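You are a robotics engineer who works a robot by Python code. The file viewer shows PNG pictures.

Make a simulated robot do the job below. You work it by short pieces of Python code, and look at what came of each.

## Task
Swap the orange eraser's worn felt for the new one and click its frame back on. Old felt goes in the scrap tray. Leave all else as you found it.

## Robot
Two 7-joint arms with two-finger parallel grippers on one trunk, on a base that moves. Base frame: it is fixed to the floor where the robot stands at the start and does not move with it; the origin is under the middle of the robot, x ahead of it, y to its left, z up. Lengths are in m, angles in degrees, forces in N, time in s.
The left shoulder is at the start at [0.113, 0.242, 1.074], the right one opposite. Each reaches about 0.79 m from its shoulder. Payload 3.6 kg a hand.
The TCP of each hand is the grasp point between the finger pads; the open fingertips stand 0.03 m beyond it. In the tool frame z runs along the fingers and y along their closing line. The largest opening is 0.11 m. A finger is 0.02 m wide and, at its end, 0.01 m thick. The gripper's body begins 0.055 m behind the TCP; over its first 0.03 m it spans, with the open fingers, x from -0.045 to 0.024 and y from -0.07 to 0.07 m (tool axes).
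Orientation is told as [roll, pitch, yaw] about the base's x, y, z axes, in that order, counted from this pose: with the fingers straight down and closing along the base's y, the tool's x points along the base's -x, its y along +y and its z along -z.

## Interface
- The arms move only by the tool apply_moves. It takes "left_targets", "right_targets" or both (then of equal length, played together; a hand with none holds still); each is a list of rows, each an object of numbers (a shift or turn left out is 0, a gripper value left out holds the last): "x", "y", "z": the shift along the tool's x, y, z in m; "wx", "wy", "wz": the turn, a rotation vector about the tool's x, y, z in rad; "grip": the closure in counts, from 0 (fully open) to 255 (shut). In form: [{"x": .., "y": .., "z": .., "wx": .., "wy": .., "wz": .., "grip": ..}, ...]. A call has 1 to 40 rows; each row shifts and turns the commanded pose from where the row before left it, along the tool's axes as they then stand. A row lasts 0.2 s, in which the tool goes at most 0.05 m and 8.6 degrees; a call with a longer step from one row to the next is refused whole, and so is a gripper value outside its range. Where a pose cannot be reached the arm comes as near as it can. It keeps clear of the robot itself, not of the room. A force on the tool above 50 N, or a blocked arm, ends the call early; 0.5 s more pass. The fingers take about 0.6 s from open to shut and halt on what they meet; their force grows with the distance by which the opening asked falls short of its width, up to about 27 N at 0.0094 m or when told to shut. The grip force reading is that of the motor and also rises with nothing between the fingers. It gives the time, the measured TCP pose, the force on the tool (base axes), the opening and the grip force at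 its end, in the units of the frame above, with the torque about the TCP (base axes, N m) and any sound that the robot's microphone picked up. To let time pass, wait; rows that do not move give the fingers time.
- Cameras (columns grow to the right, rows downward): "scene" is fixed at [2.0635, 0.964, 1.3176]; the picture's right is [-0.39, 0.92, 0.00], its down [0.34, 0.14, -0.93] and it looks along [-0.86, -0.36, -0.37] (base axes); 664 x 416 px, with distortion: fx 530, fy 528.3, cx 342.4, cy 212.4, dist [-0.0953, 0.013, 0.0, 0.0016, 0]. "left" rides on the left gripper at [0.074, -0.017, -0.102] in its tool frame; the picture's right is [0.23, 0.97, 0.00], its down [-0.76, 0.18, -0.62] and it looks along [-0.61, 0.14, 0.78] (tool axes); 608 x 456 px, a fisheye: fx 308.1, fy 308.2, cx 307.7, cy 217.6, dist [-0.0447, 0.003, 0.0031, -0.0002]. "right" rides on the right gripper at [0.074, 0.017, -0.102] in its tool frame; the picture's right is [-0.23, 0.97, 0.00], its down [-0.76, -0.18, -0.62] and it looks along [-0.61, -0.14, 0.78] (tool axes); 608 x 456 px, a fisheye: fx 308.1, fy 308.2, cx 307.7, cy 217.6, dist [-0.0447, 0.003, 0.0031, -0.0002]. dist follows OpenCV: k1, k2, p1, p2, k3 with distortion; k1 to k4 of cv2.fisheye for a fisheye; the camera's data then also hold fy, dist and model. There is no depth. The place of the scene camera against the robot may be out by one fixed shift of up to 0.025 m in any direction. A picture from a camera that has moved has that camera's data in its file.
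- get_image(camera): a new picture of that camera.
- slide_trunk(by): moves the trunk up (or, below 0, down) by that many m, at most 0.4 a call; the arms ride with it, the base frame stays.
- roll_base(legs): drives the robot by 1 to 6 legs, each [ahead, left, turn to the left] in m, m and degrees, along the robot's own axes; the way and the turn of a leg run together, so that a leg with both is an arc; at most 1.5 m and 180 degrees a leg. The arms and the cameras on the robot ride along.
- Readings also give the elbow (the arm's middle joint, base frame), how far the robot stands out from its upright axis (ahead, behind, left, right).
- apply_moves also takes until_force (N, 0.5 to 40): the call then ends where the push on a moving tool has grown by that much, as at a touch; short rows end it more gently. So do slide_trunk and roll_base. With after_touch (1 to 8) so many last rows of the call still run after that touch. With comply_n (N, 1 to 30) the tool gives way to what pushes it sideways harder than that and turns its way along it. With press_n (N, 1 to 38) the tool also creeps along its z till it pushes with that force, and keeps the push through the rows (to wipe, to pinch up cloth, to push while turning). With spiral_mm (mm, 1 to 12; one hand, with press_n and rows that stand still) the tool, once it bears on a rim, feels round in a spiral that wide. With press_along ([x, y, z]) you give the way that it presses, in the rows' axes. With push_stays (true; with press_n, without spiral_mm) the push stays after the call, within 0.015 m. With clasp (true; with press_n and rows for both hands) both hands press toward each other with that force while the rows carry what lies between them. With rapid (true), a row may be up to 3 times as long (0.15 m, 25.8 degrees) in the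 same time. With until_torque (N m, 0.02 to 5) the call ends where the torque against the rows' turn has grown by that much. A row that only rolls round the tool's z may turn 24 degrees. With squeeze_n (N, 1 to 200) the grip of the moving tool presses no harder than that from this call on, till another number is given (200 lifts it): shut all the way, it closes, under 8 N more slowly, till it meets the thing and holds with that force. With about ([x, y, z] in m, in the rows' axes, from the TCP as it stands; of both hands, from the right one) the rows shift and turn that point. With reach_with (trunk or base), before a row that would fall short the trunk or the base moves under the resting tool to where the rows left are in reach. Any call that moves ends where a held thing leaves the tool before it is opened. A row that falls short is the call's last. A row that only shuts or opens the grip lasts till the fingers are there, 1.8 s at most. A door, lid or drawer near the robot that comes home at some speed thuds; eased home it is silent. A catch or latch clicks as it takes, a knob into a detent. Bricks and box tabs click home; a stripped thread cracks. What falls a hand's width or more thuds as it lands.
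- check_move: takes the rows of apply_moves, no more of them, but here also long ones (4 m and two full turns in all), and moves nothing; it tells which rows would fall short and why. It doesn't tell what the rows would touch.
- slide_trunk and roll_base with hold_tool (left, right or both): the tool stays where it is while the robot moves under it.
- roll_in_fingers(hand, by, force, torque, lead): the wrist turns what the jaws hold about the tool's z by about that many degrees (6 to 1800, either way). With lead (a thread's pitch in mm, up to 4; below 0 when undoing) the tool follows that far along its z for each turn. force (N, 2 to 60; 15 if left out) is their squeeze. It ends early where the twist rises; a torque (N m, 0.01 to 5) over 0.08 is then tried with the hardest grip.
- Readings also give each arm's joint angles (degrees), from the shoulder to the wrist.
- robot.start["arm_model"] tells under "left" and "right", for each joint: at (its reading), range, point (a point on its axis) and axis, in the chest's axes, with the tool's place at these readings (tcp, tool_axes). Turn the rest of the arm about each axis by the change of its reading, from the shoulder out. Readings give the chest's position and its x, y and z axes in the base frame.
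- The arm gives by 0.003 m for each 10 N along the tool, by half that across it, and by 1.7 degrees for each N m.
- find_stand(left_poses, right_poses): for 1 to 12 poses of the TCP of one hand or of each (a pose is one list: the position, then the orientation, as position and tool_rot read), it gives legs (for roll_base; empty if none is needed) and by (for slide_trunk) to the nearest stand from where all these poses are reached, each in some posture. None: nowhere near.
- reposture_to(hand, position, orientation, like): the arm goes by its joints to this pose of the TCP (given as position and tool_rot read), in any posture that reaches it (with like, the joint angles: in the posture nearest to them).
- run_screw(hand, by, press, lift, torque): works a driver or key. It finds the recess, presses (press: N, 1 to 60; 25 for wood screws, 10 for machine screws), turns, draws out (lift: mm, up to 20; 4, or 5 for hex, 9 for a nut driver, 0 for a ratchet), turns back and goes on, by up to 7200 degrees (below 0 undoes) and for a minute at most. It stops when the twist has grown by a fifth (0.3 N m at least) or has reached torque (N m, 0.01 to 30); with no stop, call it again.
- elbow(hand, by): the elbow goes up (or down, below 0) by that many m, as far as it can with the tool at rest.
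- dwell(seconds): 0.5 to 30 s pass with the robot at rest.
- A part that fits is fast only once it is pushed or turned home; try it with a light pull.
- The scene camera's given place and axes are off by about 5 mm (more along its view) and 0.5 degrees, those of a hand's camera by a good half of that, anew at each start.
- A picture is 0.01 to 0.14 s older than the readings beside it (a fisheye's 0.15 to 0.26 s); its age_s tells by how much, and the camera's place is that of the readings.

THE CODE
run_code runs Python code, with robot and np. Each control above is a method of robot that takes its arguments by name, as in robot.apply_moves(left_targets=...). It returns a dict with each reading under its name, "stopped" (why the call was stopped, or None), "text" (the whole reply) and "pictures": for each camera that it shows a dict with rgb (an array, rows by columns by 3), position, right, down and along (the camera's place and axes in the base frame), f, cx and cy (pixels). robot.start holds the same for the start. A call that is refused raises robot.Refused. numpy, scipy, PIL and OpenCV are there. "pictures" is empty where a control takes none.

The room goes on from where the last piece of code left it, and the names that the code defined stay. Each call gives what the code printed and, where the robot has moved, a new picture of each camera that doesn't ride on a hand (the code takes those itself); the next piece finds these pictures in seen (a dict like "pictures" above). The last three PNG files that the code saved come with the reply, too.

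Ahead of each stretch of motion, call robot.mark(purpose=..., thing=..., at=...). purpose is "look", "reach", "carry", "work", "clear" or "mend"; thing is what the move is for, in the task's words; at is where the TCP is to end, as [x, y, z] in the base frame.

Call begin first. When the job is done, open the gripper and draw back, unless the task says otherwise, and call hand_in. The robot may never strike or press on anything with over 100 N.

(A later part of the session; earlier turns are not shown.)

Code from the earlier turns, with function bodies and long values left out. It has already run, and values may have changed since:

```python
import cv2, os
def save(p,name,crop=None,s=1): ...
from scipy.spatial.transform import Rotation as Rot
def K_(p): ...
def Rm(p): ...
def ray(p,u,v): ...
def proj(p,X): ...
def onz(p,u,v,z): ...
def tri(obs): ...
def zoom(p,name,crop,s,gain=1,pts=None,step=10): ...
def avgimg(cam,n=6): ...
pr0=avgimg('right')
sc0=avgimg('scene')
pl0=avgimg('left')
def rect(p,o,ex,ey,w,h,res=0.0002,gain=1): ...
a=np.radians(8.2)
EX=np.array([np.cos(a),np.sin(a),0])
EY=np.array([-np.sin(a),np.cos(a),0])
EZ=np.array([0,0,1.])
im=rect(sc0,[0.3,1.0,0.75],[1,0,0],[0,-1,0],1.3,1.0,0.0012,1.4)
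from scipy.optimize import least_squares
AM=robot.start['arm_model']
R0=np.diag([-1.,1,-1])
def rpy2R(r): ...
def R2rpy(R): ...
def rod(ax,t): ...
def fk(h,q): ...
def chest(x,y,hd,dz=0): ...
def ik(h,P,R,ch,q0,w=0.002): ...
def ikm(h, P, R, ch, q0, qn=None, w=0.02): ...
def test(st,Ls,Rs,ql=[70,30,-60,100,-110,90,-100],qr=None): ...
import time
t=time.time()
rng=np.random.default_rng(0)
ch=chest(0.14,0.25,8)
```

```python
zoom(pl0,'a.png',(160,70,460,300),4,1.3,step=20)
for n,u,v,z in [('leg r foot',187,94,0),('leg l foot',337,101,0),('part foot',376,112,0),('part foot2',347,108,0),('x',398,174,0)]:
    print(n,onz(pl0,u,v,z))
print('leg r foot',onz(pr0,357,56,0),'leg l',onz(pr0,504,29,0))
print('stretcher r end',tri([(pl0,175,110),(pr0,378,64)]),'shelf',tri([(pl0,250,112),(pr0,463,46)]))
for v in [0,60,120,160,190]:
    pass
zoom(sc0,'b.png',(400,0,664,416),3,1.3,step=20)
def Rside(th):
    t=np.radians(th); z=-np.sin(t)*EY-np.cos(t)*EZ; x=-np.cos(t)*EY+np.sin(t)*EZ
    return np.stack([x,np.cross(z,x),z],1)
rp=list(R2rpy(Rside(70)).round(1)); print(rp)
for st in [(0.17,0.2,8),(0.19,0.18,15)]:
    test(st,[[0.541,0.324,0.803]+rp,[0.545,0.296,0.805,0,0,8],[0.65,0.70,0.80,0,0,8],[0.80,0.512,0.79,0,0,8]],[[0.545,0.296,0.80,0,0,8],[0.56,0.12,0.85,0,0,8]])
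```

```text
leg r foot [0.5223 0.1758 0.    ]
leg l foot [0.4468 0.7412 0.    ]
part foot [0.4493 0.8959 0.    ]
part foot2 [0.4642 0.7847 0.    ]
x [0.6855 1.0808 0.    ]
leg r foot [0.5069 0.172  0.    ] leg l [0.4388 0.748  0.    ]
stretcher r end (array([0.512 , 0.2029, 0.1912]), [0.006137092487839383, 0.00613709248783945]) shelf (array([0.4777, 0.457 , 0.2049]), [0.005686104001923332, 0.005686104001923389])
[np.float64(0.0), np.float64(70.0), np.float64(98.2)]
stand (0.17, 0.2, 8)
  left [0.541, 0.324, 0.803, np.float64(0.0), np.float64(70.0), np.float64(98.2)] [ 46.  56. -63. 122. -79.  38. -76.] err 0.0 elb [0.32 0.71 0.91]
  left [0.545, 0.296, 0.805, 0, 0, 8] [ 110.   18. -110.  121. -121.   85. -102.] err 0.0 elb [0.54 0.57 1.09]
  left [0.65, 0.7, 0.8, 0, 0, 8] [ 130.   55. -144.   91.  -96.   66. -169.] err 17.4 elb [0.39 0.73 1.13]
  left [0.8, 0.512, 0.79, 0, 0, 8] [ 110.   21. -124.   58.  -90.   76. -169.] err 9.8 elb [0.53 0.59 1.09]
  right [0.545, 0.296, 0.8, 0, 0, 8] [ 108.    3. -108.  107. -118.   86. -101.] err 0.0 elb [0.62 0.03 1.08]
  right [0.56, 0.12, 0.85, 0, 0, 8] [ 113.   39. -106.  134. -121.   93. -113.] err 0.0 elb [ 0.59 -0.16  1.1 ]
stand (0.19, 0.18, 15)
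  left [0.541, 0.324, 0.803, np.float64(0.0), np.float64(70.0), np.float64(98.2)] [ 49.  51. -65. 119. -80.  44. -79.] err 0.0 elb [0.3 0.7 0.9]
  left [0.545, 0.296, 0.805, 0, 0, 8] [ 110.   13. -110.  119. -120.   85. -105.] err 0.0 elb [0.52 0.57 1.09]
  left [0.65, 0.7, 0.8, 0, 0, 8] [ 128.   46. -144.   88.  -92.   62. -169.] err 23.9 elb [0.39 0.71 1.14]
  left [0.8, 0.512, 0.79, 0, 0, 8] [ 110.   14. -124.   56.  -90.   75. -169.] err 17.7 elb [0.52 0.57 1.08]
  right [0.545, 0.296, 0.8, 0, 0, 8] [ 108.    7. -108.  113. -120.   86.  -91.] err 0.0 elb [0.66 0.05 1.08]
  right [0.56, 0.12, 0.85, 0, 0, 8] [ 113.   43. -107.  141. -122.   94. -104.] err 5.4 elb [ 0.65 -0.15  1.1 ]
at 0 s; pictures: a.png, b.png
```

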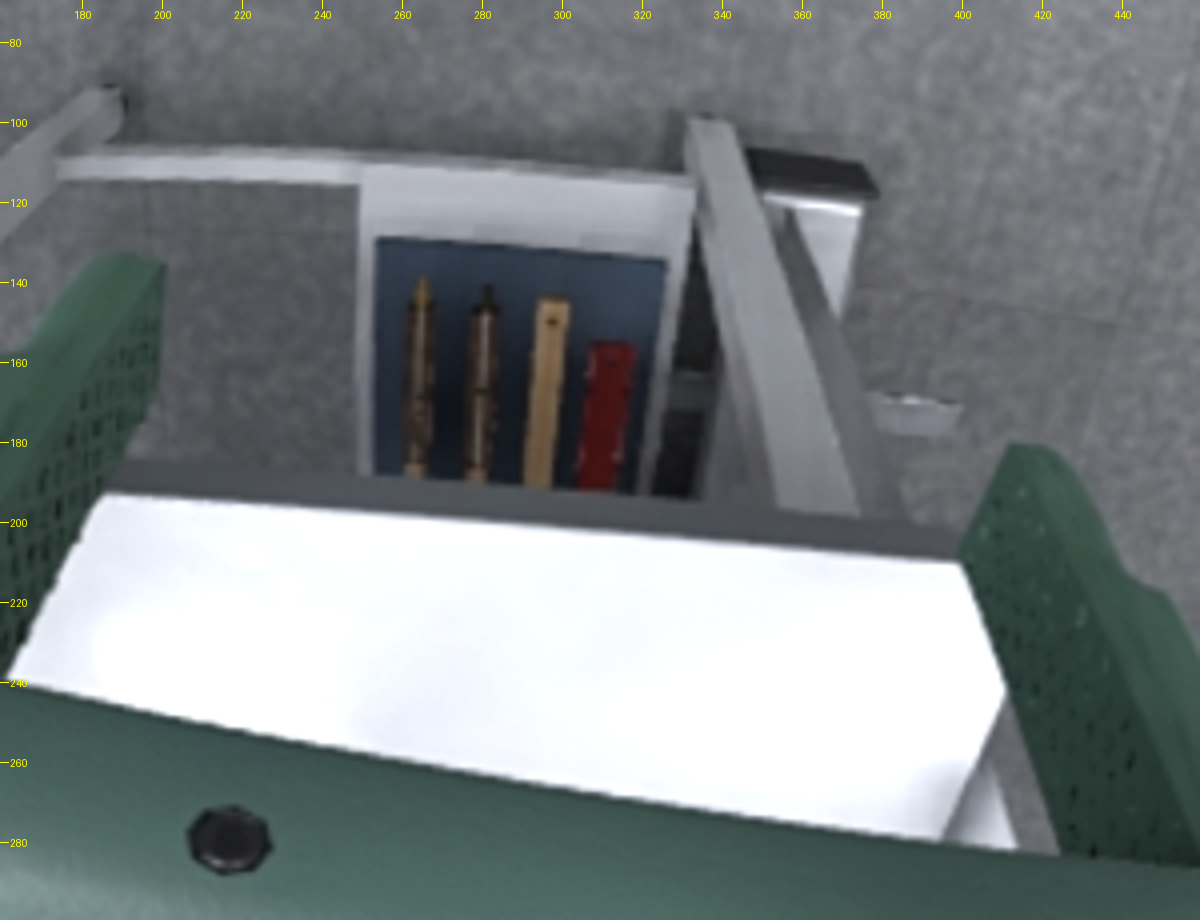

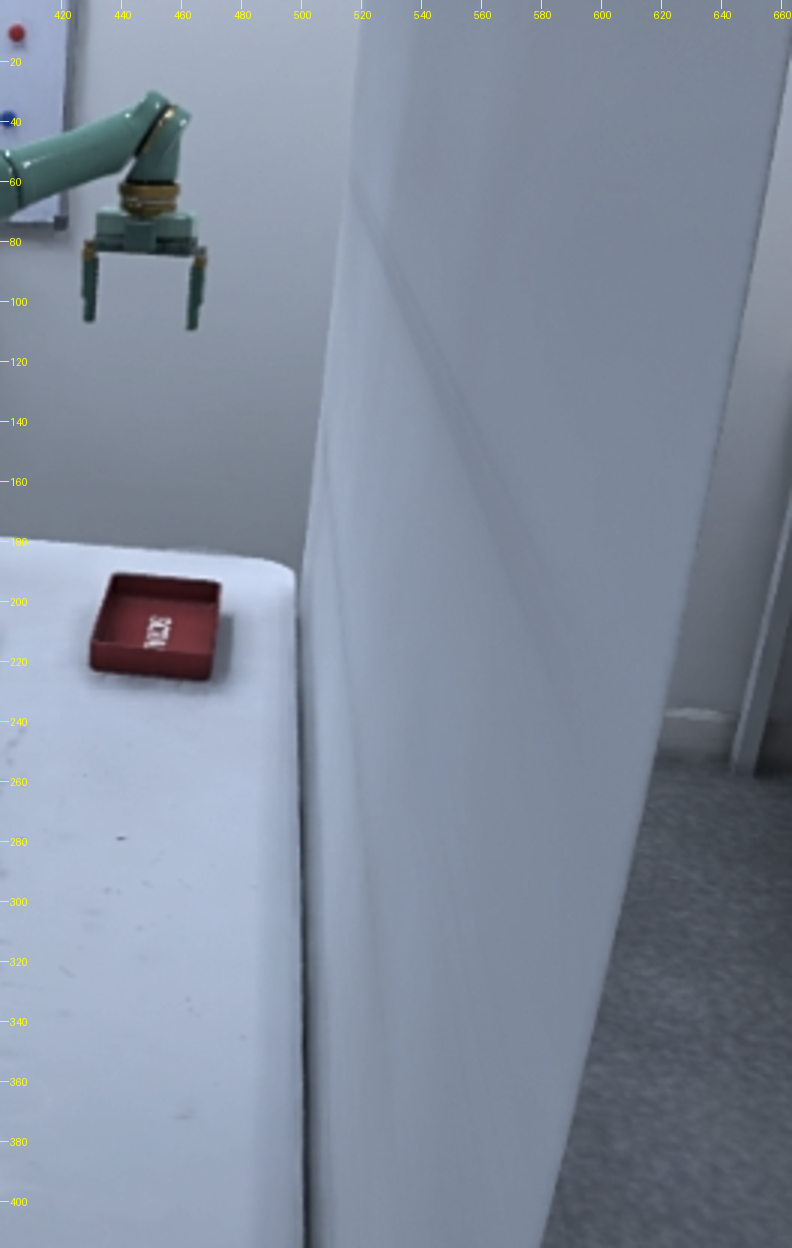

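```python
from scipy.interpolate import PchipInterpolator, CubicSpline
from scipy.spatial.transform import Slerp
S=dict(robot.start)
def upd(r):
    for k,v in r.items():
        if k not in('pictures',): S[k]=v
    return r
def pose(h): return np.array(S[h+'_position'],float),rpy2R(S[h+'_tool_rot'])
def asR(r): 
    r=np.array(r,float); return r if r.shape==(3,3) else rpy2R(r)
def samples(p0,Rr0,wps,n=None,dp=0.035,da=7.5,ease=True):
    P=np.array([p0]+[w[0] for w in wps],float); Rs=Rot.from_matrix([Rr0]+[asR(w[1]) for w in wps])
    seg=[max(np.linalg.norm(P[i+1]-P[i])/dp,np.degrees((Rs[i].inv()*Rs[i+1]).magnitude())/da,1e-3) for i in range(len(wps))]
    T=np.r_[0,np.cumsum(seg)]
    if n is None: n=max(2,int(np.ceil(T[-1]*1.08))+(2 if ease else 0))
    w=np.ones(n)
    if ease and n>=3:
        w[0]=w[-1]=0.4
        if n>=6: w[1]=w[-2]=0.75
    ts=np.clip(np.cumsum(w)/w.sum()*T[-1],0,T[-1])
    f=PchipInterpolator(T,P); sl=Slerp(T,Rs)
    return f(ts),sl(ts).as_matrix()
def torows(p,R,Ps,Rs,grip=None):
    rows=[]
    for i,(p1,R1) in enumerate(zip(Ps,Rs)):
        d=R.T@(p1-p); w=Rot.from_matrix(R.T@R1).as_rotvec()
        rows.append(dict(x=float(d[0]),y=float(d[1]),z=float(d[2]),wx=float(w[0]),wy=float(w[1]),wz=float(w[2]))); p,R=p1,R1
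    if grip is not None: rows[0]['grip']=int(grip)
    return rows
def path(h,wps,n=None,grip=None,**k):
    p,R=pose(h); Ps,Rs=samples(p,R,wps,n,**k); return torows(p,R,Ps,Rs,grip)
def G(w): return int(round(255*(1-w/0.11)))
def show(r):
    upd(r); print(r['text'])
def campose(h,P,R):
    s=-1 if h=='left' else 1; base=pl0 if h=='left' else pr0
    P0=np.array(robot.start[h+'_position']); Rr=rpy2R(robot.start[h+'_tool_rot']); R=asR(R)
    p=dict(base); p['position']=np.array(P)+R@Rr.T@(base['position']-P0)
    for k in('right','down','along'): p[k]=R@Rr.T@base[k]
    return p
E0=np.array([0.545,0.296,0])
for P,r in [([0.575,0.265,0.845],[0,-35,50]),([0.57,0.26,0.84],[0,-30,55]),([0.57,0.25,0.84],[10,-35,45])]:
    c=campose('right',P,r); print(c['position'],proj(c,[E0-0.026*EY+s*EX+z*EZ for s in(-0.043,0.043) for z in(0.7555,0.7605)]).round(1).tolist())
    rows=path('right',[(P,r)]); print(len(rows),robot.check_move(right_targets=rows)['text'])
```

```text
[0.4848 0.1851 0.8861] [[374.6, -23.0], [377.7, -18.4], [285.8, 81.1], [286.6, 86.9]]
12 right hand would fall short: row 12 (row 12: joint 2 at its end (1 is at the shoulder); short by 0.012 m and 2.0 degrees; the last pose is in reach with the trunk moved by -0.1 m; with reach_with the robot looks for a place from which the rows are in reach)
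[0.4894 0.1758 0.8913] [[382.5, 8.7], [385.5, 13.3], [287.8, 104.0], [288.4, 109.7]]
11 right hand would fall short: row 10, 11 (row 10: joint 2, 7 at its end (1 is at the shoulder); short by 0.009 m and 2.0 degrees; the last pose is in reach with the trunk moved by -0.1 m; with reach_with the robot looks for a place from which the rows are in reach)
[0.4853 0.1649 0.8824] [[362.4, -0.5], [366.4, 4.3], [281.9, 103.4], [283.6, 109.1]]
11 every row is in reach
at 0 s; pictures: scene
```

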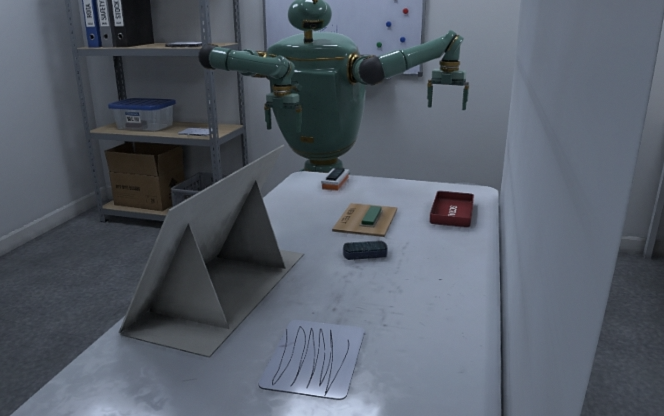

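```python
def tips(P,R,w=0.11):
    R=asR(R); return np.array([np.array(P)+R@np.array([x,s*(w/2+t),0.03]) for s in(-1,1) for t in(0,0.01) for x in(-.01,.01)])
for P,r in [([0.545,0.225,0.825],[10,-20,45]),([0.55,0.22,0.82],[10,-20,40]),([0.555,0.21,0.82],[12,-20,30]),([0.55,0.225,0.825],[12,-25,45]),([0.57,0.19,0.82],[15,-15,15])]:
    c=campose('right',P,r); print(c['position'],proj(c,[E0-0.026*EY+s*EX+z*EZ for s in(-0.043,0.043) for z in(0.7555,0.7605)]).round(1).tolist())
    t=tips(P,r); print(' tips',t[:4].mean(0),t[4:].mean(0),t[:,2].min())
    rows=path('right',[(P,r)]); print(len(rows),robot.check_move(right_targets=rows)['text'])
```

```text
[0.4709 0.1506 0.897 ] [[369.9, 88.0], [373.2, 92.4], [304.4, 182.5], [306.0, 187.6]]
 tips [0.5928 0.1966 0.7874] [0.5042 0.2751 0.807 ] 0.7832108669889688
10 right hand would fall short: row 10 (row 10: joint 2, 7 at its end (1 is at the shoulder); short by 0.009 m and 2.0 degrees; another posture of the arm reaches the last pose; with reach_with the robot looks for a place from which the rows are in reach)
[0.4697 0.1523 0.892 ] [[384.0, 82.8], [387.6, 87.3], [323.2, 181.6], [325.1, 186.8]]
 tips [0.5951 0.1875 0.7824] [0.5137 0.2735 0.802 ] 0.7782108669889688
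10 every row is in reach
[0.466  0.1542 0.8919] [[393.9, 65.7], [398.1, 69.9], [348.6, 170.4], [351.1, 175.4]]
 tips [0.5936 0.1717 0.7807] [0.5275 0.2691 0.8041] 0.7763058057868963
10 every row is in reach
[0.4744 0.1439 0.8875] [[370.7, 74.2], [374.4, 79.0], [300.8, 168.2], [302.7, 173.6]]
 tips [0.5996 0.2004 0.7871] [0.5091 0.276  0.8097] 0.781930654773839
10 every row is in reach
[0.4775 0.1556 0.9005] [[409.3, 28.0], [414.3, 30.5], [393.4, 143.9], [396.8, 148.1]]
 tips [0.5941 0.1445 0.777 ] [0.5564 0.2544 0.807 ] 0.7731714284922082
10 every row is in reach
at 0 s; pictures: scene
```

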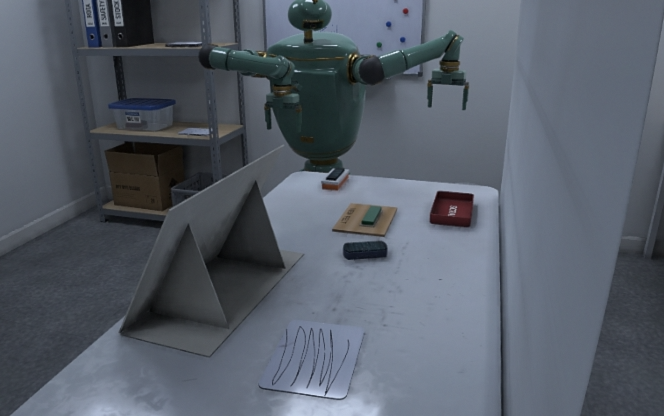

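```python
P=[0.555,0.218,0.828]; r=[12,-26,40]
rows=path('right',[(P,r)]); print(robot.check_move(right_targets=rows)['text'])
robot.mark(purpose='reach',thing="orange eraser's frame",at=P)
show(robot.apply_moves(right_targets=rows))
pr1=avgimg('right',8); save(pr1,'a.png',None,2)
save(rect(pr1,np.array([0.4779,0.2596,0.79])-0.01*EX,EX,-EZ,0.16,0.05,0.00015,1.5),'b.png')
```

```text
every row is in reach
time: 3.1
left_position: [0.2252, 0.5795, 0.9965]
left_tool_rot: [0.0, 0.1, 0.0]
left_ft_force: [-0.3, -0.5, 0.8]
left_torque: [-0.03, 0.04, 0.01]
left_width: 0.1098
left_finger_force: 0.1
left_joint angles: [109.4, 17.9, 69.9, 114.7, 29.1, 133.0, -3.9]
left_elbow: [0.4001, 0.3634, 1.1068]
right_position: [0.5547, 0.2191, 0.8276]
right_tool_rot: [11.8, -26.0, 40.0]
right_ft_force: [0.1, -0.1, -0.3]
right_torque: [-0.04, 0.02, 0.02]
right_width: 0.1101
right_finger_force: 0.0
right_joint angles: [99.1, -16.2, -98.0, 55.7, -112.3, 62.5, -165.6]
right_elbow: [0.4008, -0.1264, 1.0398]
right joints allow a turn about the tool's z of: [360.0, 0.0]
trunk travel left (down, up): [-0.192, 0.571]
robot x, y, heading: [0.0019, -0.002, 0.0]
stands out: [0.612, 0.27, 0.65, 0.308]
chest position: [0.0942, 0.0004, 1.0788]
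chest axes: [[0.9653, -0.0001, -0.2613], [0.0, 1.0, -0.0003], [0.2613, 0.0003, 0.9653]]
at 3 s; pictures: scene, a.png, b.png
```

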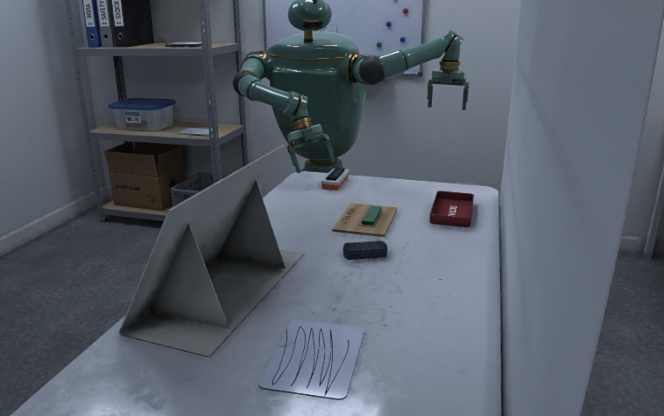

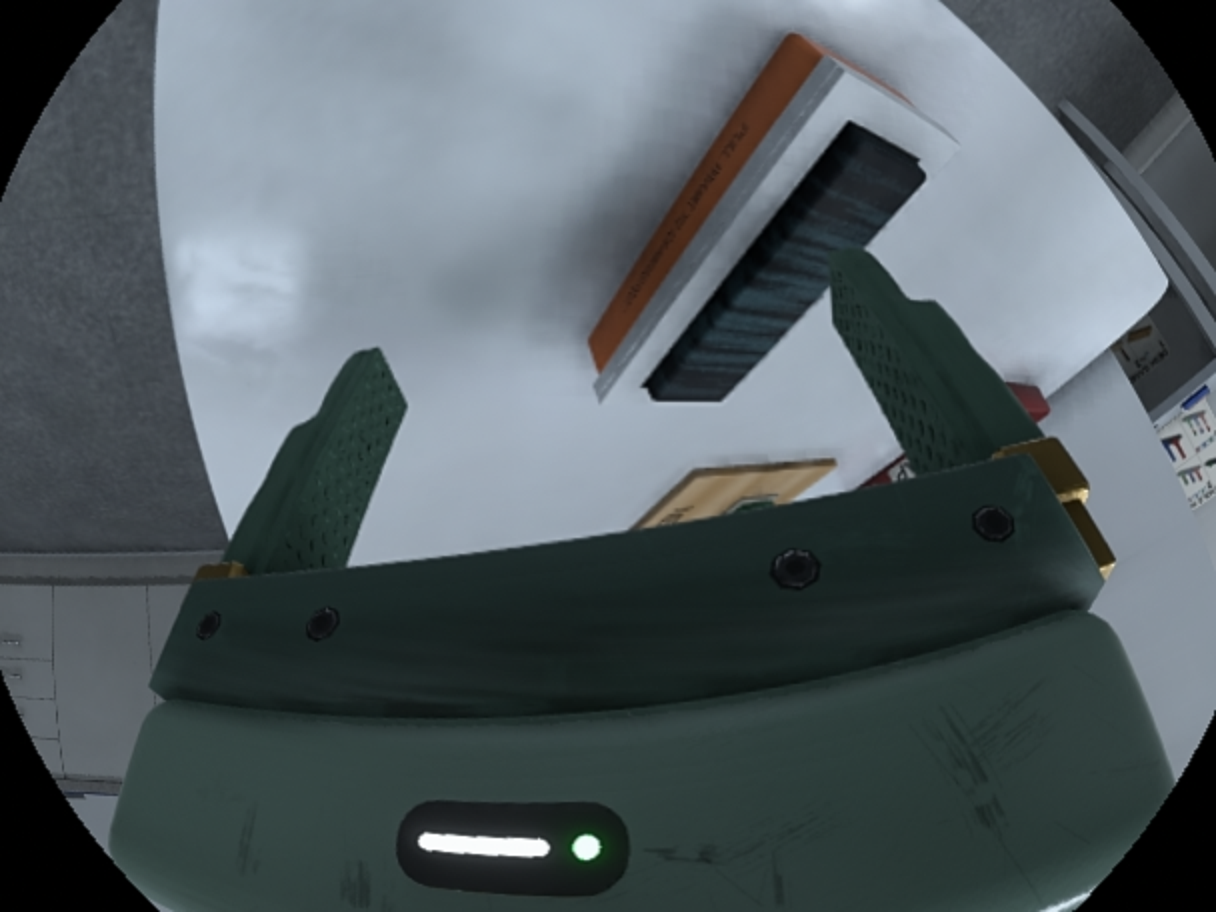

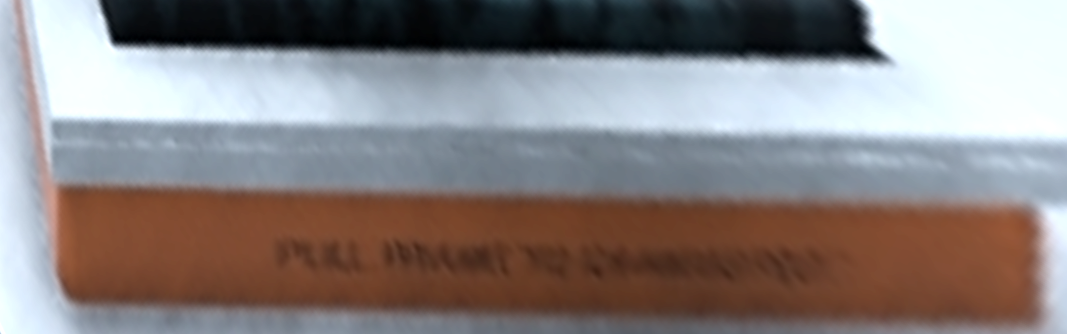

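```python
zoom(pr1,'a.png',(380,8,490,100),10,1.4)
zoom(pr1,'b.png',(285,150,385,215),11,1.4)
zoom(pr1,'c.png',(310,180,540,275),6,1.4)
```

```text
at 3 s; pictures: a.png, b.png, c.png
```

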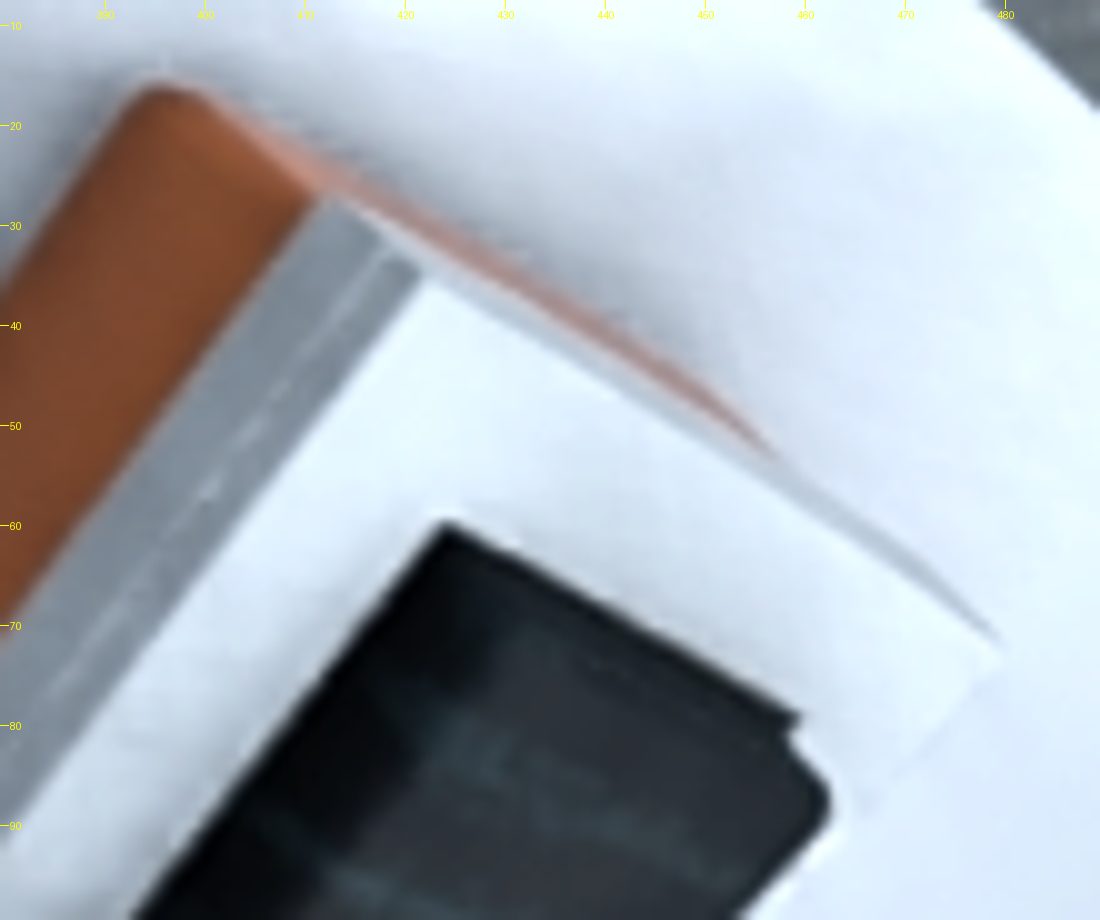

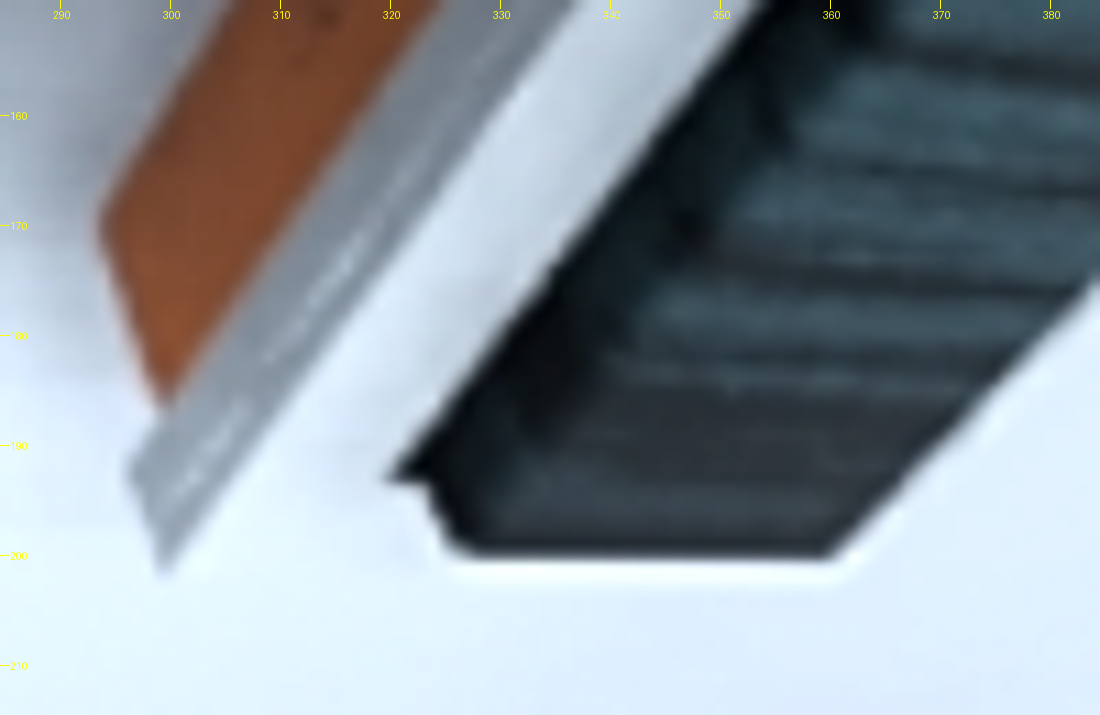

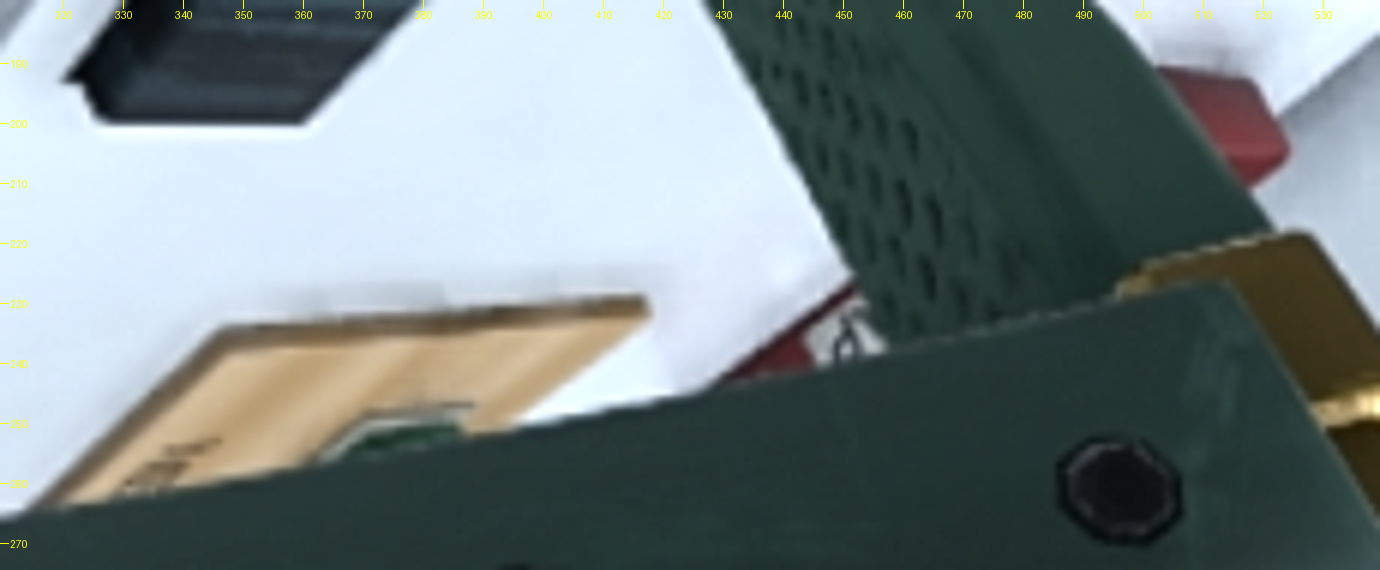

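```python
# obs: (pic, part, sx, sy, u, v)
OBS=[(pr1,'ft',-1,-1,422,35.2),(pr1,'ft',-1,1,480.3,72.5),(pr1,'ft',1,-1,299.4,202.3),(pr1,'fb',-1,-1,412,26.5),(pr1,'fb',1,-1,295.6,192),
(pr1,'w',-1,-1,423.8,59),(pr1,'w',-1,1,460,79),(pr1,'w',1,-1,319.5,193.2),(pr1,'f',1,1,360.3,200.5),(pr1,'f',1,-1,326,200.3),(pr1,'f',-1,1,463.8,88.2),
(pr1,'b',-1,-1,395.5,14.2),(pr1,'b',1,-1,293,170),
(pr0,'ft',-1,-1,538.3,143.5),(pr0,'ft',-1,1,572.5,133),(pr0,'fb',-1,-1,533.8,139.2),(pr0,'fb',-1,1,568,129.3),(pr0,'w',-1,-1,545.5,150.5),(pr0,'w',-1,1,566,144.4),(pr0,'f',1,1,555.5,226),(pr0,'f',-1,1,568.5,148.7),(pr0,'b',-1,-1,525.5,132.8),(pr0,'b',-1,1,556.8,124.1),
(pl0,'ft',-1,-1,85.2,213.2),(pl0,'b',-1,-1,94,204.7)]
def camfix(p,dc):
    q=dict(p); R=Rm(p); q['position']=p['position']+R@dc[:3]; R=R@Rot.from_rotvec(dc[3:]).as_matrix()
    q['right'],q['down'],q['along']=R.T; return q
names=['cx','cy','yaw','Lf','Wf','zft','zfb','Lw','Ww','Lfe','Wfe','zfe','Lb','Wb','zb']
x0=np.array([0.547,0.297,0.143,.148,.056,.777,.768,.122,.033,.118,.03,.784,.142,.051,.75])
def mp(x,part,sx,sy):
    L,W,z={'ft':(x[3],x[4],x[5]),'fb':(x[3],x[4],x[6]),'w':(x[7],x[8],x[5]),'f':(x[9],x[10],x[11]),'b':(x[12],x[13],x[14])}[part]
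    c,s=np.cos(x[2]),np.sin(x[2]); return np.array([x[0]+c*sx*L/2-s*sy*W/2,x[1]+s*sx*L/2+c*sy*W/2,z])
LEFTS=[pl0]
def fit():
    def f(v):
        r=[]
        for p,part,sx,sy,u,vv in OBS:
            dc=v[21:27] if any(p is q for q in LEFTS) else v[15:21]
            r+=list((proj(camfix(p,dc),mp(v,part,sx,sy))[0]-[u,vv])/0.5)
        sg=np.array([.002]*3+[.004]*3)
        return np.r_[r,v[15:21]/sg,v[21:27]/sg]
    s=least_squares(f,np.r_[x0,np.zeros(12)],x_scale=0.001); sd=np.sqrt(np.diag(np.linalg.inv(s.jac.T@s.jac)))
    print({n:(round(float(a),4),round(float(b),4)) for n,a,b in zip(names,s.x,sd)}); print('yaw',np.degrees(s.x[2]),s.x[15:21],s.x[21:]); print((s.fun[:-12]*.5).round(1)); return s.x
XF=fit()
print('card',tri([(pr1,347,237),(pr0,565.5,253)]),onz(pr1,417.5,232,0.754),'tray',onz(pr1,518,192,.75))
ch=chest(0.17,0.2,8); ch0=chest(0.0019,-0.002,0)
Pl=E0+0.11*EY+0.88*EZ
q,e,pts=ikm('left',Pl,Rside(68),ch,[46,56,-63,122,-79,38,-76]); print(q,e,pts[3])
q0=np.array(robot.start['left_joint angles'])
for t in np.linspace(0,1,9):
    p,r,pts=fk('left',q0+(q-q0)*t); print(round(t,2),ch0[0]+ch0[1]@p,(ch0[1]@r)[:,2],ch0[0]+ch0[1]@pts[3])
```

```text
{'cx': (0.5437, 0.0017), 'cy': (0.2914, 0.0015), 'yaw': (0.1253, 0.0046), 'Lf': (0.1405, 0.0016), 'Wf': (0.0569, 0.0007), 'zft': (0.7789, 0.0021), 'zfb': (0.7698, 0.0022), 'Lw': (0.1181, 0.0014), 'Ww': (0.0345, 0.0006), 'Lfe': (0.1147, 0.0013), 'Wfe': (0.0313, 0.0007), 'zfe': (0.786, 0.002), 'Lb': (0.1371, 0.0016), 'Wb': (0.0521, 0.0009), 'zb': (0.7507, 0.0023)}
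yaw 7.1792347596075965 [ 0.0005  0.0001  0.0035 -0.0036  0.0008  0.0019] [-0.0011  0.0004 -0.0011 -0.0003 -0.0034 -0.0006]
[ 0.  -0.3 -0.3  0.1 -0.  -0.1  0.2 -0.4  0.5 -0.1  0.1  0.  -0.1  0.2  0.2  0.1  0.1  0.2 -0.2 -0.  -0.3 -0.1 -0.3  0.2  0.2  0.3 -0.1 -0.3  0.5  0.4 -0.4
 -0.   0.1  0.4 -0.4 -0.1  0.  -0.2 -0.2  0.2  0.2  0.2 -0.1 -0.5  0.1  0.1 -0.2  0.3 -0.  -0.3]
card (array([0.7286, 0.4293, 0.7427]), [0.0009387144727341443, 0.0009387144727341134]) [0.6936 0.5449 0.754 ] tray [0.5517 0.7264 0.75  ]
[ 39.0291  71.1289 -42.5658 129.1452 -68.0707  50.5712 -81.4845] 0.015442793484073672 [0.2732 0.7523 0.9733]
0.0 [0.2247 0.5797 0.9967] [-0.0007  0.0005 -1.0001] [0.3997 0.3637 1.1054]
0.12 [0.1202 0.5552 1.0693] [-0.4899  0.0032 -0.8718] [0.387  0.3934 1.0687]
0.25 [0.0754 0.4904 1.1676] [-0.8215 -0.1292 -0.5554] [0.3677 0.42   1.036 ]
0.38 [0.1005 0.3993 1.2516] [-0.9127 -0.3599 -0.1936] [0.343  0.4439 1.0083]
0.5 [0.1804 0.302  1.2856] [-0.7814 -0.6199  0.0715] [0.3141 0.4654 0.9865]
0.62 [0.2817 0.2188 1.2515] [-0.523  -0.8376  0.1577] [0.2821 0.4846 0.9713]
0.75 [0.3664 0.1637 1.155 ] [-0.2559 -0.9645  0.0658] [0.2482 0.5019 0.9636]
0.88 [0.4053 0.1422 1.0202] [-0.0689 -0.9878 -0.1401] [0.2139 0.5172 0.9641]
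1.0 [0.3863 0.1509 0.88  ] [ 0.0032 -0.9272 -0.3746] [0.181  0.5305 0.9733]
at 3 s; pictures: none, as the robot has not moved
```

```python
def setE(X):
    global E0,EX,EY,YAW
    E0=np.array([X[0],X[1],0]); YAW=float(np.degrees(X[2])); EX=np.array([np.cos(X[2]),np.sin(X[2]),0]); EY=np.array([-np.sin(X[2]),np.cos(X[2]),0])
setE(XF)
print('partition end',onz(pr1,555,176,.75),onz(pr1,524,198,.75),'table corner',onz(pr1,584,143,.75))
rp=[0,70,97.2]
for st in [(0.17,0.2,7),(0.16,0.22,7),(0.15,0.2,7)]:
    test(st,[[0.54,0.32,0.805]+rp,[0.53,0.36,0.85,0,35,140],[0.544,0.291,0.805,0,0,187],[0.64,0.69,0.80,0,0,187],[0.80,0.512,0.79,0,0,187],[0.81,0.52,0.85,0,0,187]],[[0.544,0.291,0.80,0,0,7],[0.60,0.14,0.86,0,0,7]],ql=[46,56,-63,122,-79,38,-76])
```

```text
partition end [0.4701 0.8223 0.75  ] [0.5573 0.8037 0.75  ] table corner [0.3771 0.762  0.75  ]
stand (0.17, 0.2, 7)
  left [0.54, 0.32, 0.805, 0, 70, 97.2] [ 45.  56. -63. 123. -79.  38. -76.] err 0.0 elb [0.33 0.71 0.91]
  left [0.53, 0.36, 0.85, 0, 35, 140] [  55.   46.  -53.  141. -157.  101.   -2.] err 38.3 elb [0.39 0.68 0.91]
  left [0.544, 0.291, 0.805, 0, 0, 187] [ 108.   19. -108.  121. -123.   88.   77.] err 0.0 elb [0.54 0.57 1.08]
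  left [0.64, 0.69, 0.8, 0, 0, 187] [  97.   67.  -94.   91. -122.   94.   -4.] err 0.0 elb [0.36 0.75 1.05]
  left [0.8, 0.512, 0.79, 0, 0, 187] [ 101.   24. -102.   54. -112.   91.    3.] err 0.0 elb [0.53 0.59 1.04]
  left [0.81, 0.52, 0.85, 0, 0, 187] [ 107.   24. -102.   52. -112.   98.   -3.] err 0.0 elb [0.53 0.59 1.08]
  right [0.544, 0.291, 0.8, 0, 0, 7] [ 108.    3. -108.  108. -118.   86. -100.] err 0.0 elb [0.62 0.03 1.08]
  right [0.6, 0.14, 0.86, 0, 0, 7] [ 115.   34. -106.  124. -116.   92. -119.] err 0.0 elb [ 0.6  -0.14  1.11]
stand (0.16, 0.22, 7)
  left [0.54, 0.32, 0.805, 0, 70, 97.2] [ 49.  53. -67. 121. -82.  36. -71.] err 0.0 elb [0.34 0.72 0.91]
  left [0.53, 0.36, 0.85, 0, 35, 140] [  68.   45.  -68.  141. -158.   96.   10.] err 28.4 elb [0.41 0.7  0.94]
  left [0.544, 0.291, 0.805, 0, 0, 187] [ 108.   15. -108.  117. -121.   88.   77.] err 0.0 elb [0.54 0.57 1.08]
  left [0.64, 0.69, 0.8, 0, 0, 187] [  98.   64.  -95.   91. -121.   93.   -0.] err 0.0 elb [0.37 0.76 1.05]
  left [0.8, 0.512, 0.79, 0, 0, 187] [ 100.   20. -102.   50. -112.   92.    2.] err 0.0 elb [0.53 0.59 1.04]
  left [0.81, 0.52, 0.85, 0, 0, 187] [ 106.   20. -102.   48. -111.   99.   -3.] err 0.0 elb [0.53 0.59 1.07]
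  right [0.544, 0.291, 0.8, 0, 0, 7] [ 108.    7. -109.  110. -118.   85. -102.] err 0.0 elb [0.61 0.02 1.08]
  right [0.6, 0.14, 0.86, 0, 0, 7] [ 115.   38. -106.  124. -117.   93. -123.] err 0.0 elb [ 0.58 -0.14  1.11]
stand (0.15, 0.2, 7)
  left [0.54, 0.32, 0.805, 0, 70, 97.2] [ 47.  54. -62. 119. -78.  40. -77.] err 0.0 elb [0.32 0.71 0.91]
  left [0.53, 0.36, 0.85, 0, 35, 140] [  64.   49.  -63.  141. -154.   92.    7.] err 23.0 elb [0.38 0.7  0.94]
  left [0.544, 0.291, 0.805, 0, 0, 187] [ 108.   19. -108.  117. -122.   88.   73.] err 0.0 elb [0.52 0.57 1.08]
  left [0.64, 0.69, 0.8, 0, 0, 187] [  98.   63.  -96.   86. -120.   93.   -5.] err 0.0 elb [0.36 0.74 1.05]
  left [0.8, 0.512, 0.79, 0, 0, 187] [ 100.   19. -101.   43. -111.   92.   -4.] err 0.0 elb [0.52 0.57 1.04]
  left [0.81, 0.52, 0.85, 0, 0, 187] [ 106.   18. -102.   40. -111.  100.  -10.] err 0.0 elb [0.53 0.56 1.07]
  right [0.544, 0.291, 0.8, 0, 0, 7] [ 107.    4. -108.  104. -117.   86. -104.] err 0.0 elb [0.6  0.02 1.08]
  right [0.6, 0.14, 0.86, 0, 0, 7] [ 115.   34. -106.  120. -115.   92. -123.] err 0.0 elb [ 0.58 -0.14  1.11]
at 3 s; pictures: none, as the robot has not moved
```

```python
robot.mark(purpose='reach',thing='orange eraser',at=list(S['right_position']))
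show(robot.roll_base(legs=[[0.169,0.182,7.0]],hold_tool='right'))
pr2=avgimg('right',4); save(pr2,'a.png',None,1.5)
pl2=avgimg('left',4); save(pl2,'b.png',None,1.5)
```

```text
time: 8.7
left_position: [0.312, 0.7943, 0.9959]
left_tool_rot: [-0.1, 0.1, 7.0]
left_ft_force: [0.2, 0.4, 0.0]
left_torque: [0.01, 0.02, -0.01]
left_width: 0.1098
left_finger_force: 0.0
left_joint angles: [109.3, 17.8, 70.0, 114.7, 29.1, 133.0, -3.9]
left_elbow: [0.5129, 0.6012, 1.1044]
right_position: [0.5542, 0.217, 0.8285]
right_tool_rot: [12.1, -26.1, 39.8]
right_ft_force: [0.6, 0.1, 0.4]
right_torque: [-0.02, -0.01, 0.02]
right_width: 0.1101
right_finger_force: 0.1
right_joint angles: [104.4, 31.0, -107.3, 134.6, -146.1, 69.9, -121.2]
right_elbow: [0.5929, -0.139, 1.0591]
trunk travel left (down, up): [-0.192, 0.571]
robot x, y, heading: [0.1559, 0.1901, 6.7]
stands out: [0.469, 0.291, 0.65, 0.445]
chest position: [0.2512, 0.2029, 1.0792]
chest axes: [[0.9583, 0.1152, -0.2616], [-0.1195, 0.9928, -0.0005], [0.2597, 0.0318, 0.9652]]
at 9 s; pictures: scene, a.png, b.png
```

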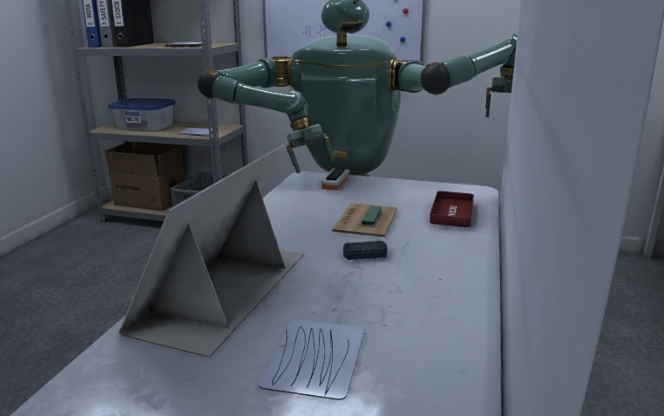

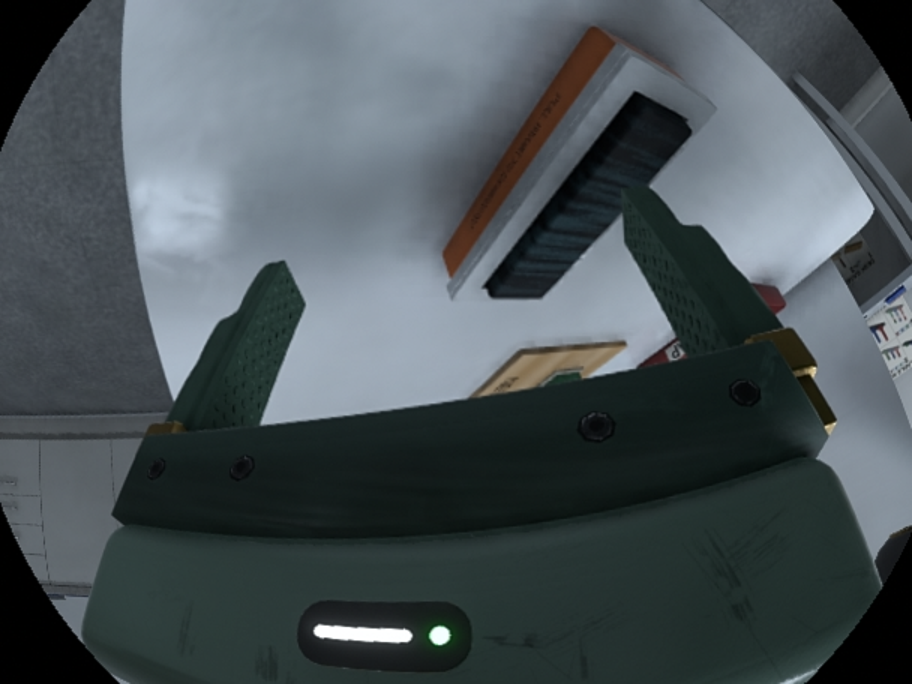

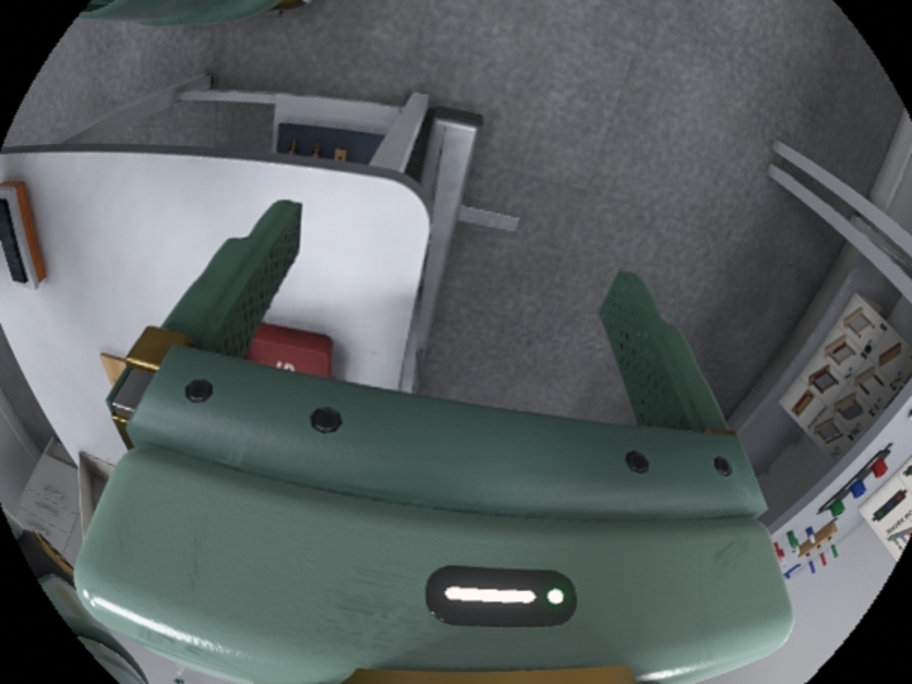

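```python
def curch(): return np.array(S['chest position']),np.array(S['chest axes']).T
print('tray near corners',onz(pl2,221,225,.75),onz(pl2,175,215,.75))
Pl=E0+0.13*EY+0.01*EX+0.87*EZ
q,e,pts=ikm('left',Pl,Rside(70),curch(),[46,56,-63,122,-79,38,-76]); print(q,e,pts[3])
q0=np.array(S['left_joint angles']); c=curch()
for t in np.linspace(0,1,9):
    p,r,pts=fk('left',q0+(q-q0)*t); print(round(t,2),c[0]+c[1]@p,c[0]+c[1]@pts[3],c[0]+c[1]@pts[5])
robot.mark(purpose='reach',thing='orange eraser',at=Pl.tolist())
try:
    show(robot.reposture_to(hand='left',position=Pl.tolist(),orientation=[0,70,YAW+90],like=q.tolist()))
    pl3=avgimg('left',4); save(pl3,'b.png',None,2)
except robot.Refused as ex: print('REFUSED',ex)
```

```text
tray near corners [0.5596 0.7443 0.75  ] [0.5663 0.6688 0.75  ]
[ 27.7562  68.1913 -29.0327 121.6681 -67.1452  61.0449 -91.6914] 0.0071470465230320124 [0.2596 0.7335 0.9538]
0.0 [0.3121 0.7934 0.9963] [0.5114 0.5998 1.1051] [0.3125 0.7938 1.1863]
0.12 [0.2173 0.762  1.0597] [0.4958 0.6265 1.0609] [0.3097 0.7754 1.2251]
0.25 [0.1817 0.704  1.1529] [0.4721 0.6497 1.0217] [0.3346 0.7483 1.2565]
0.38 [0.2155 0.6302 1.2379] [0.4419 0.6696 0.9891] [0.382  0.7166 1.2683]
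0.5 [0.305  0.5542 1.2781] [0.407  0.6866 0.9642] [0.4411 0.6841 1.2517]
0.62 [0.4169 0.4888 1.2514] [0.3693 0.7012 0.9479] [0.4973 0.654  1.2032]
0.75 [0.5118 0.443  1.1583] [0.3308 0.7136 0.9407] [0.5357 0.6288 1.1267]
0.88 [0.5572 0.421  1.0201] [0.2935 0.7243 0.9427] [0.5439 0.6101 1.0323]
1.0 [0.5374 0.4216 0.87  ] [0.2596 0.7335 0.9538] [0.5151 0.5988 0.935 ]
time: 13.0
left_position: [0.5378, 0.4217, 0.8702]
left_tool_rot: [-0.5, 70.1, 96.7]
left_ft_force: [0.4, 1.1, -0.1]
left_torque: [0.0, -0.02, -0.01]
left_width: 0.1098
left_finger_force: 0.0
left_joint angles: [27.7, 68.5, -29.0, 121.9, -66.6, 60.4, -91.9]
left_elbow: [0.2619, 0.7327, 0.9551]
right_position: [0.5538, 0.2167, 0.8289]
right_tool_rot: [12.0, -26.2, 39.8]
right_ft_force: [0.5, -0.9, 0.2]
right_torque: [0.0, 0.01, 0.0]
right_width: 0.1101
right_finger_force: 0.1
right_joint angles: [104.5, 31.0, -107.2, 134.7, -146.0, 70.1, -121.2]
right_elbow: [0.5943, -0.1388, 1.0609]
trunk travel left (down, up): [-0.192, 0.571]
robot x, y, heading: [0.1558, 0.19, 6.7]
stands out: [0.475, 0.291, 0.603, 0.446]
chest position: [0.251, 0.202, 1.078]
chest axes: [[0.9582, 0.1153, -0.262], [-0.1195, 0.9928, -0.0001], [0.2601, 0.0314, 0.9651]]
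at 13 s; pictures: scene, b.png
```

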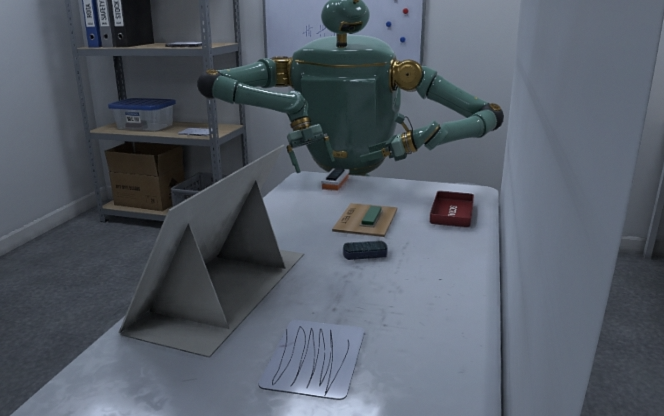

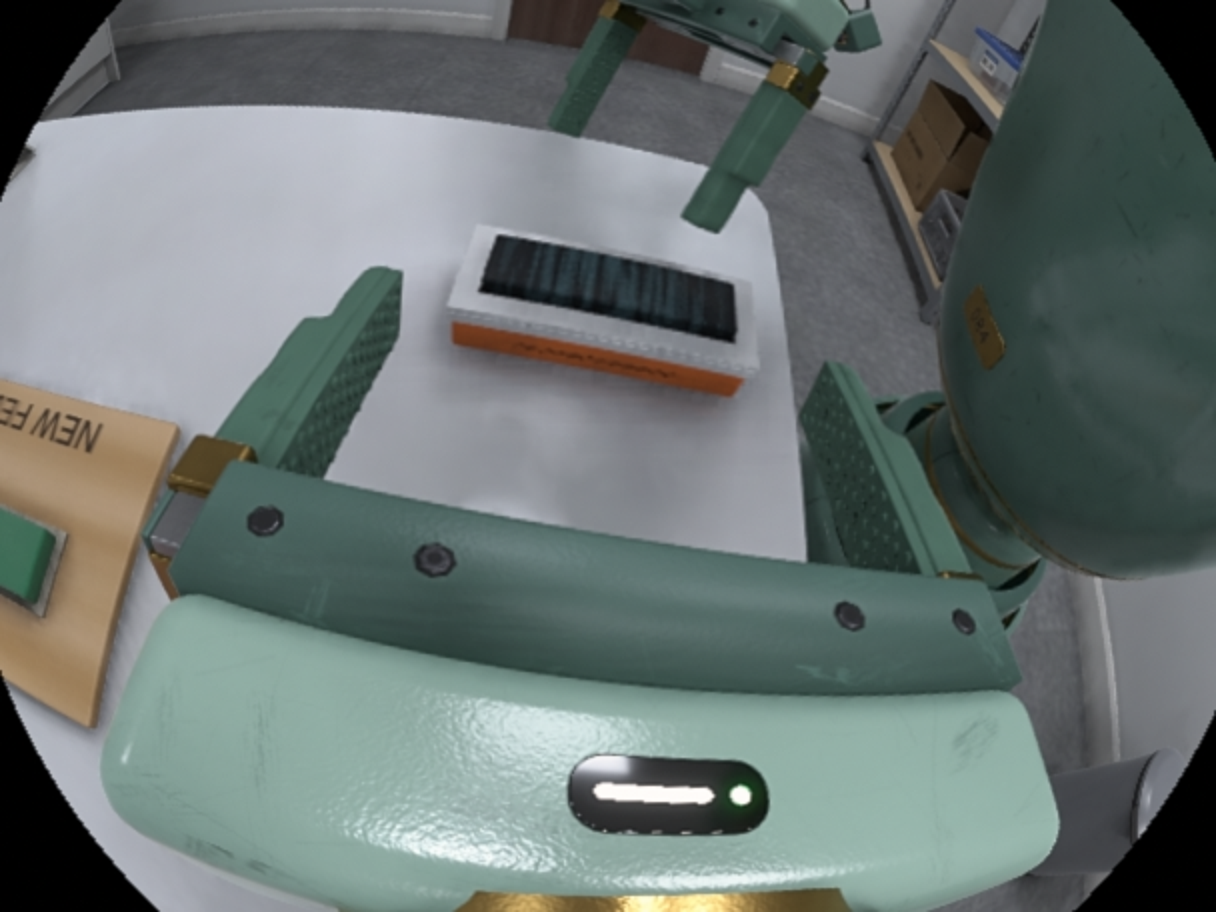

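```python
pl3=avgimg('left',8); pr3=avgimg('right',8)
def allpts(X): return [mp(X,k,a,b) for k in('ft','fb','w','f','b') for a in(-1,1) for b in(-1,1)]
zoom(camfix(pl3,XF[21:]),'a.png',(215,100,390,205),8,1.1,pts=allpts(XF))
save(rect(pl3,E0+0.026*EY+0.08*EX+0.79*EZ,-EX,-EZ,0.16,0.05,0.00015,1.3),'b.png')
zoom(pl3,'c.png',(260,0,450,125),7,1.2)
```

```text
at 13 s; pictures: a.png, b.png, c.png
```

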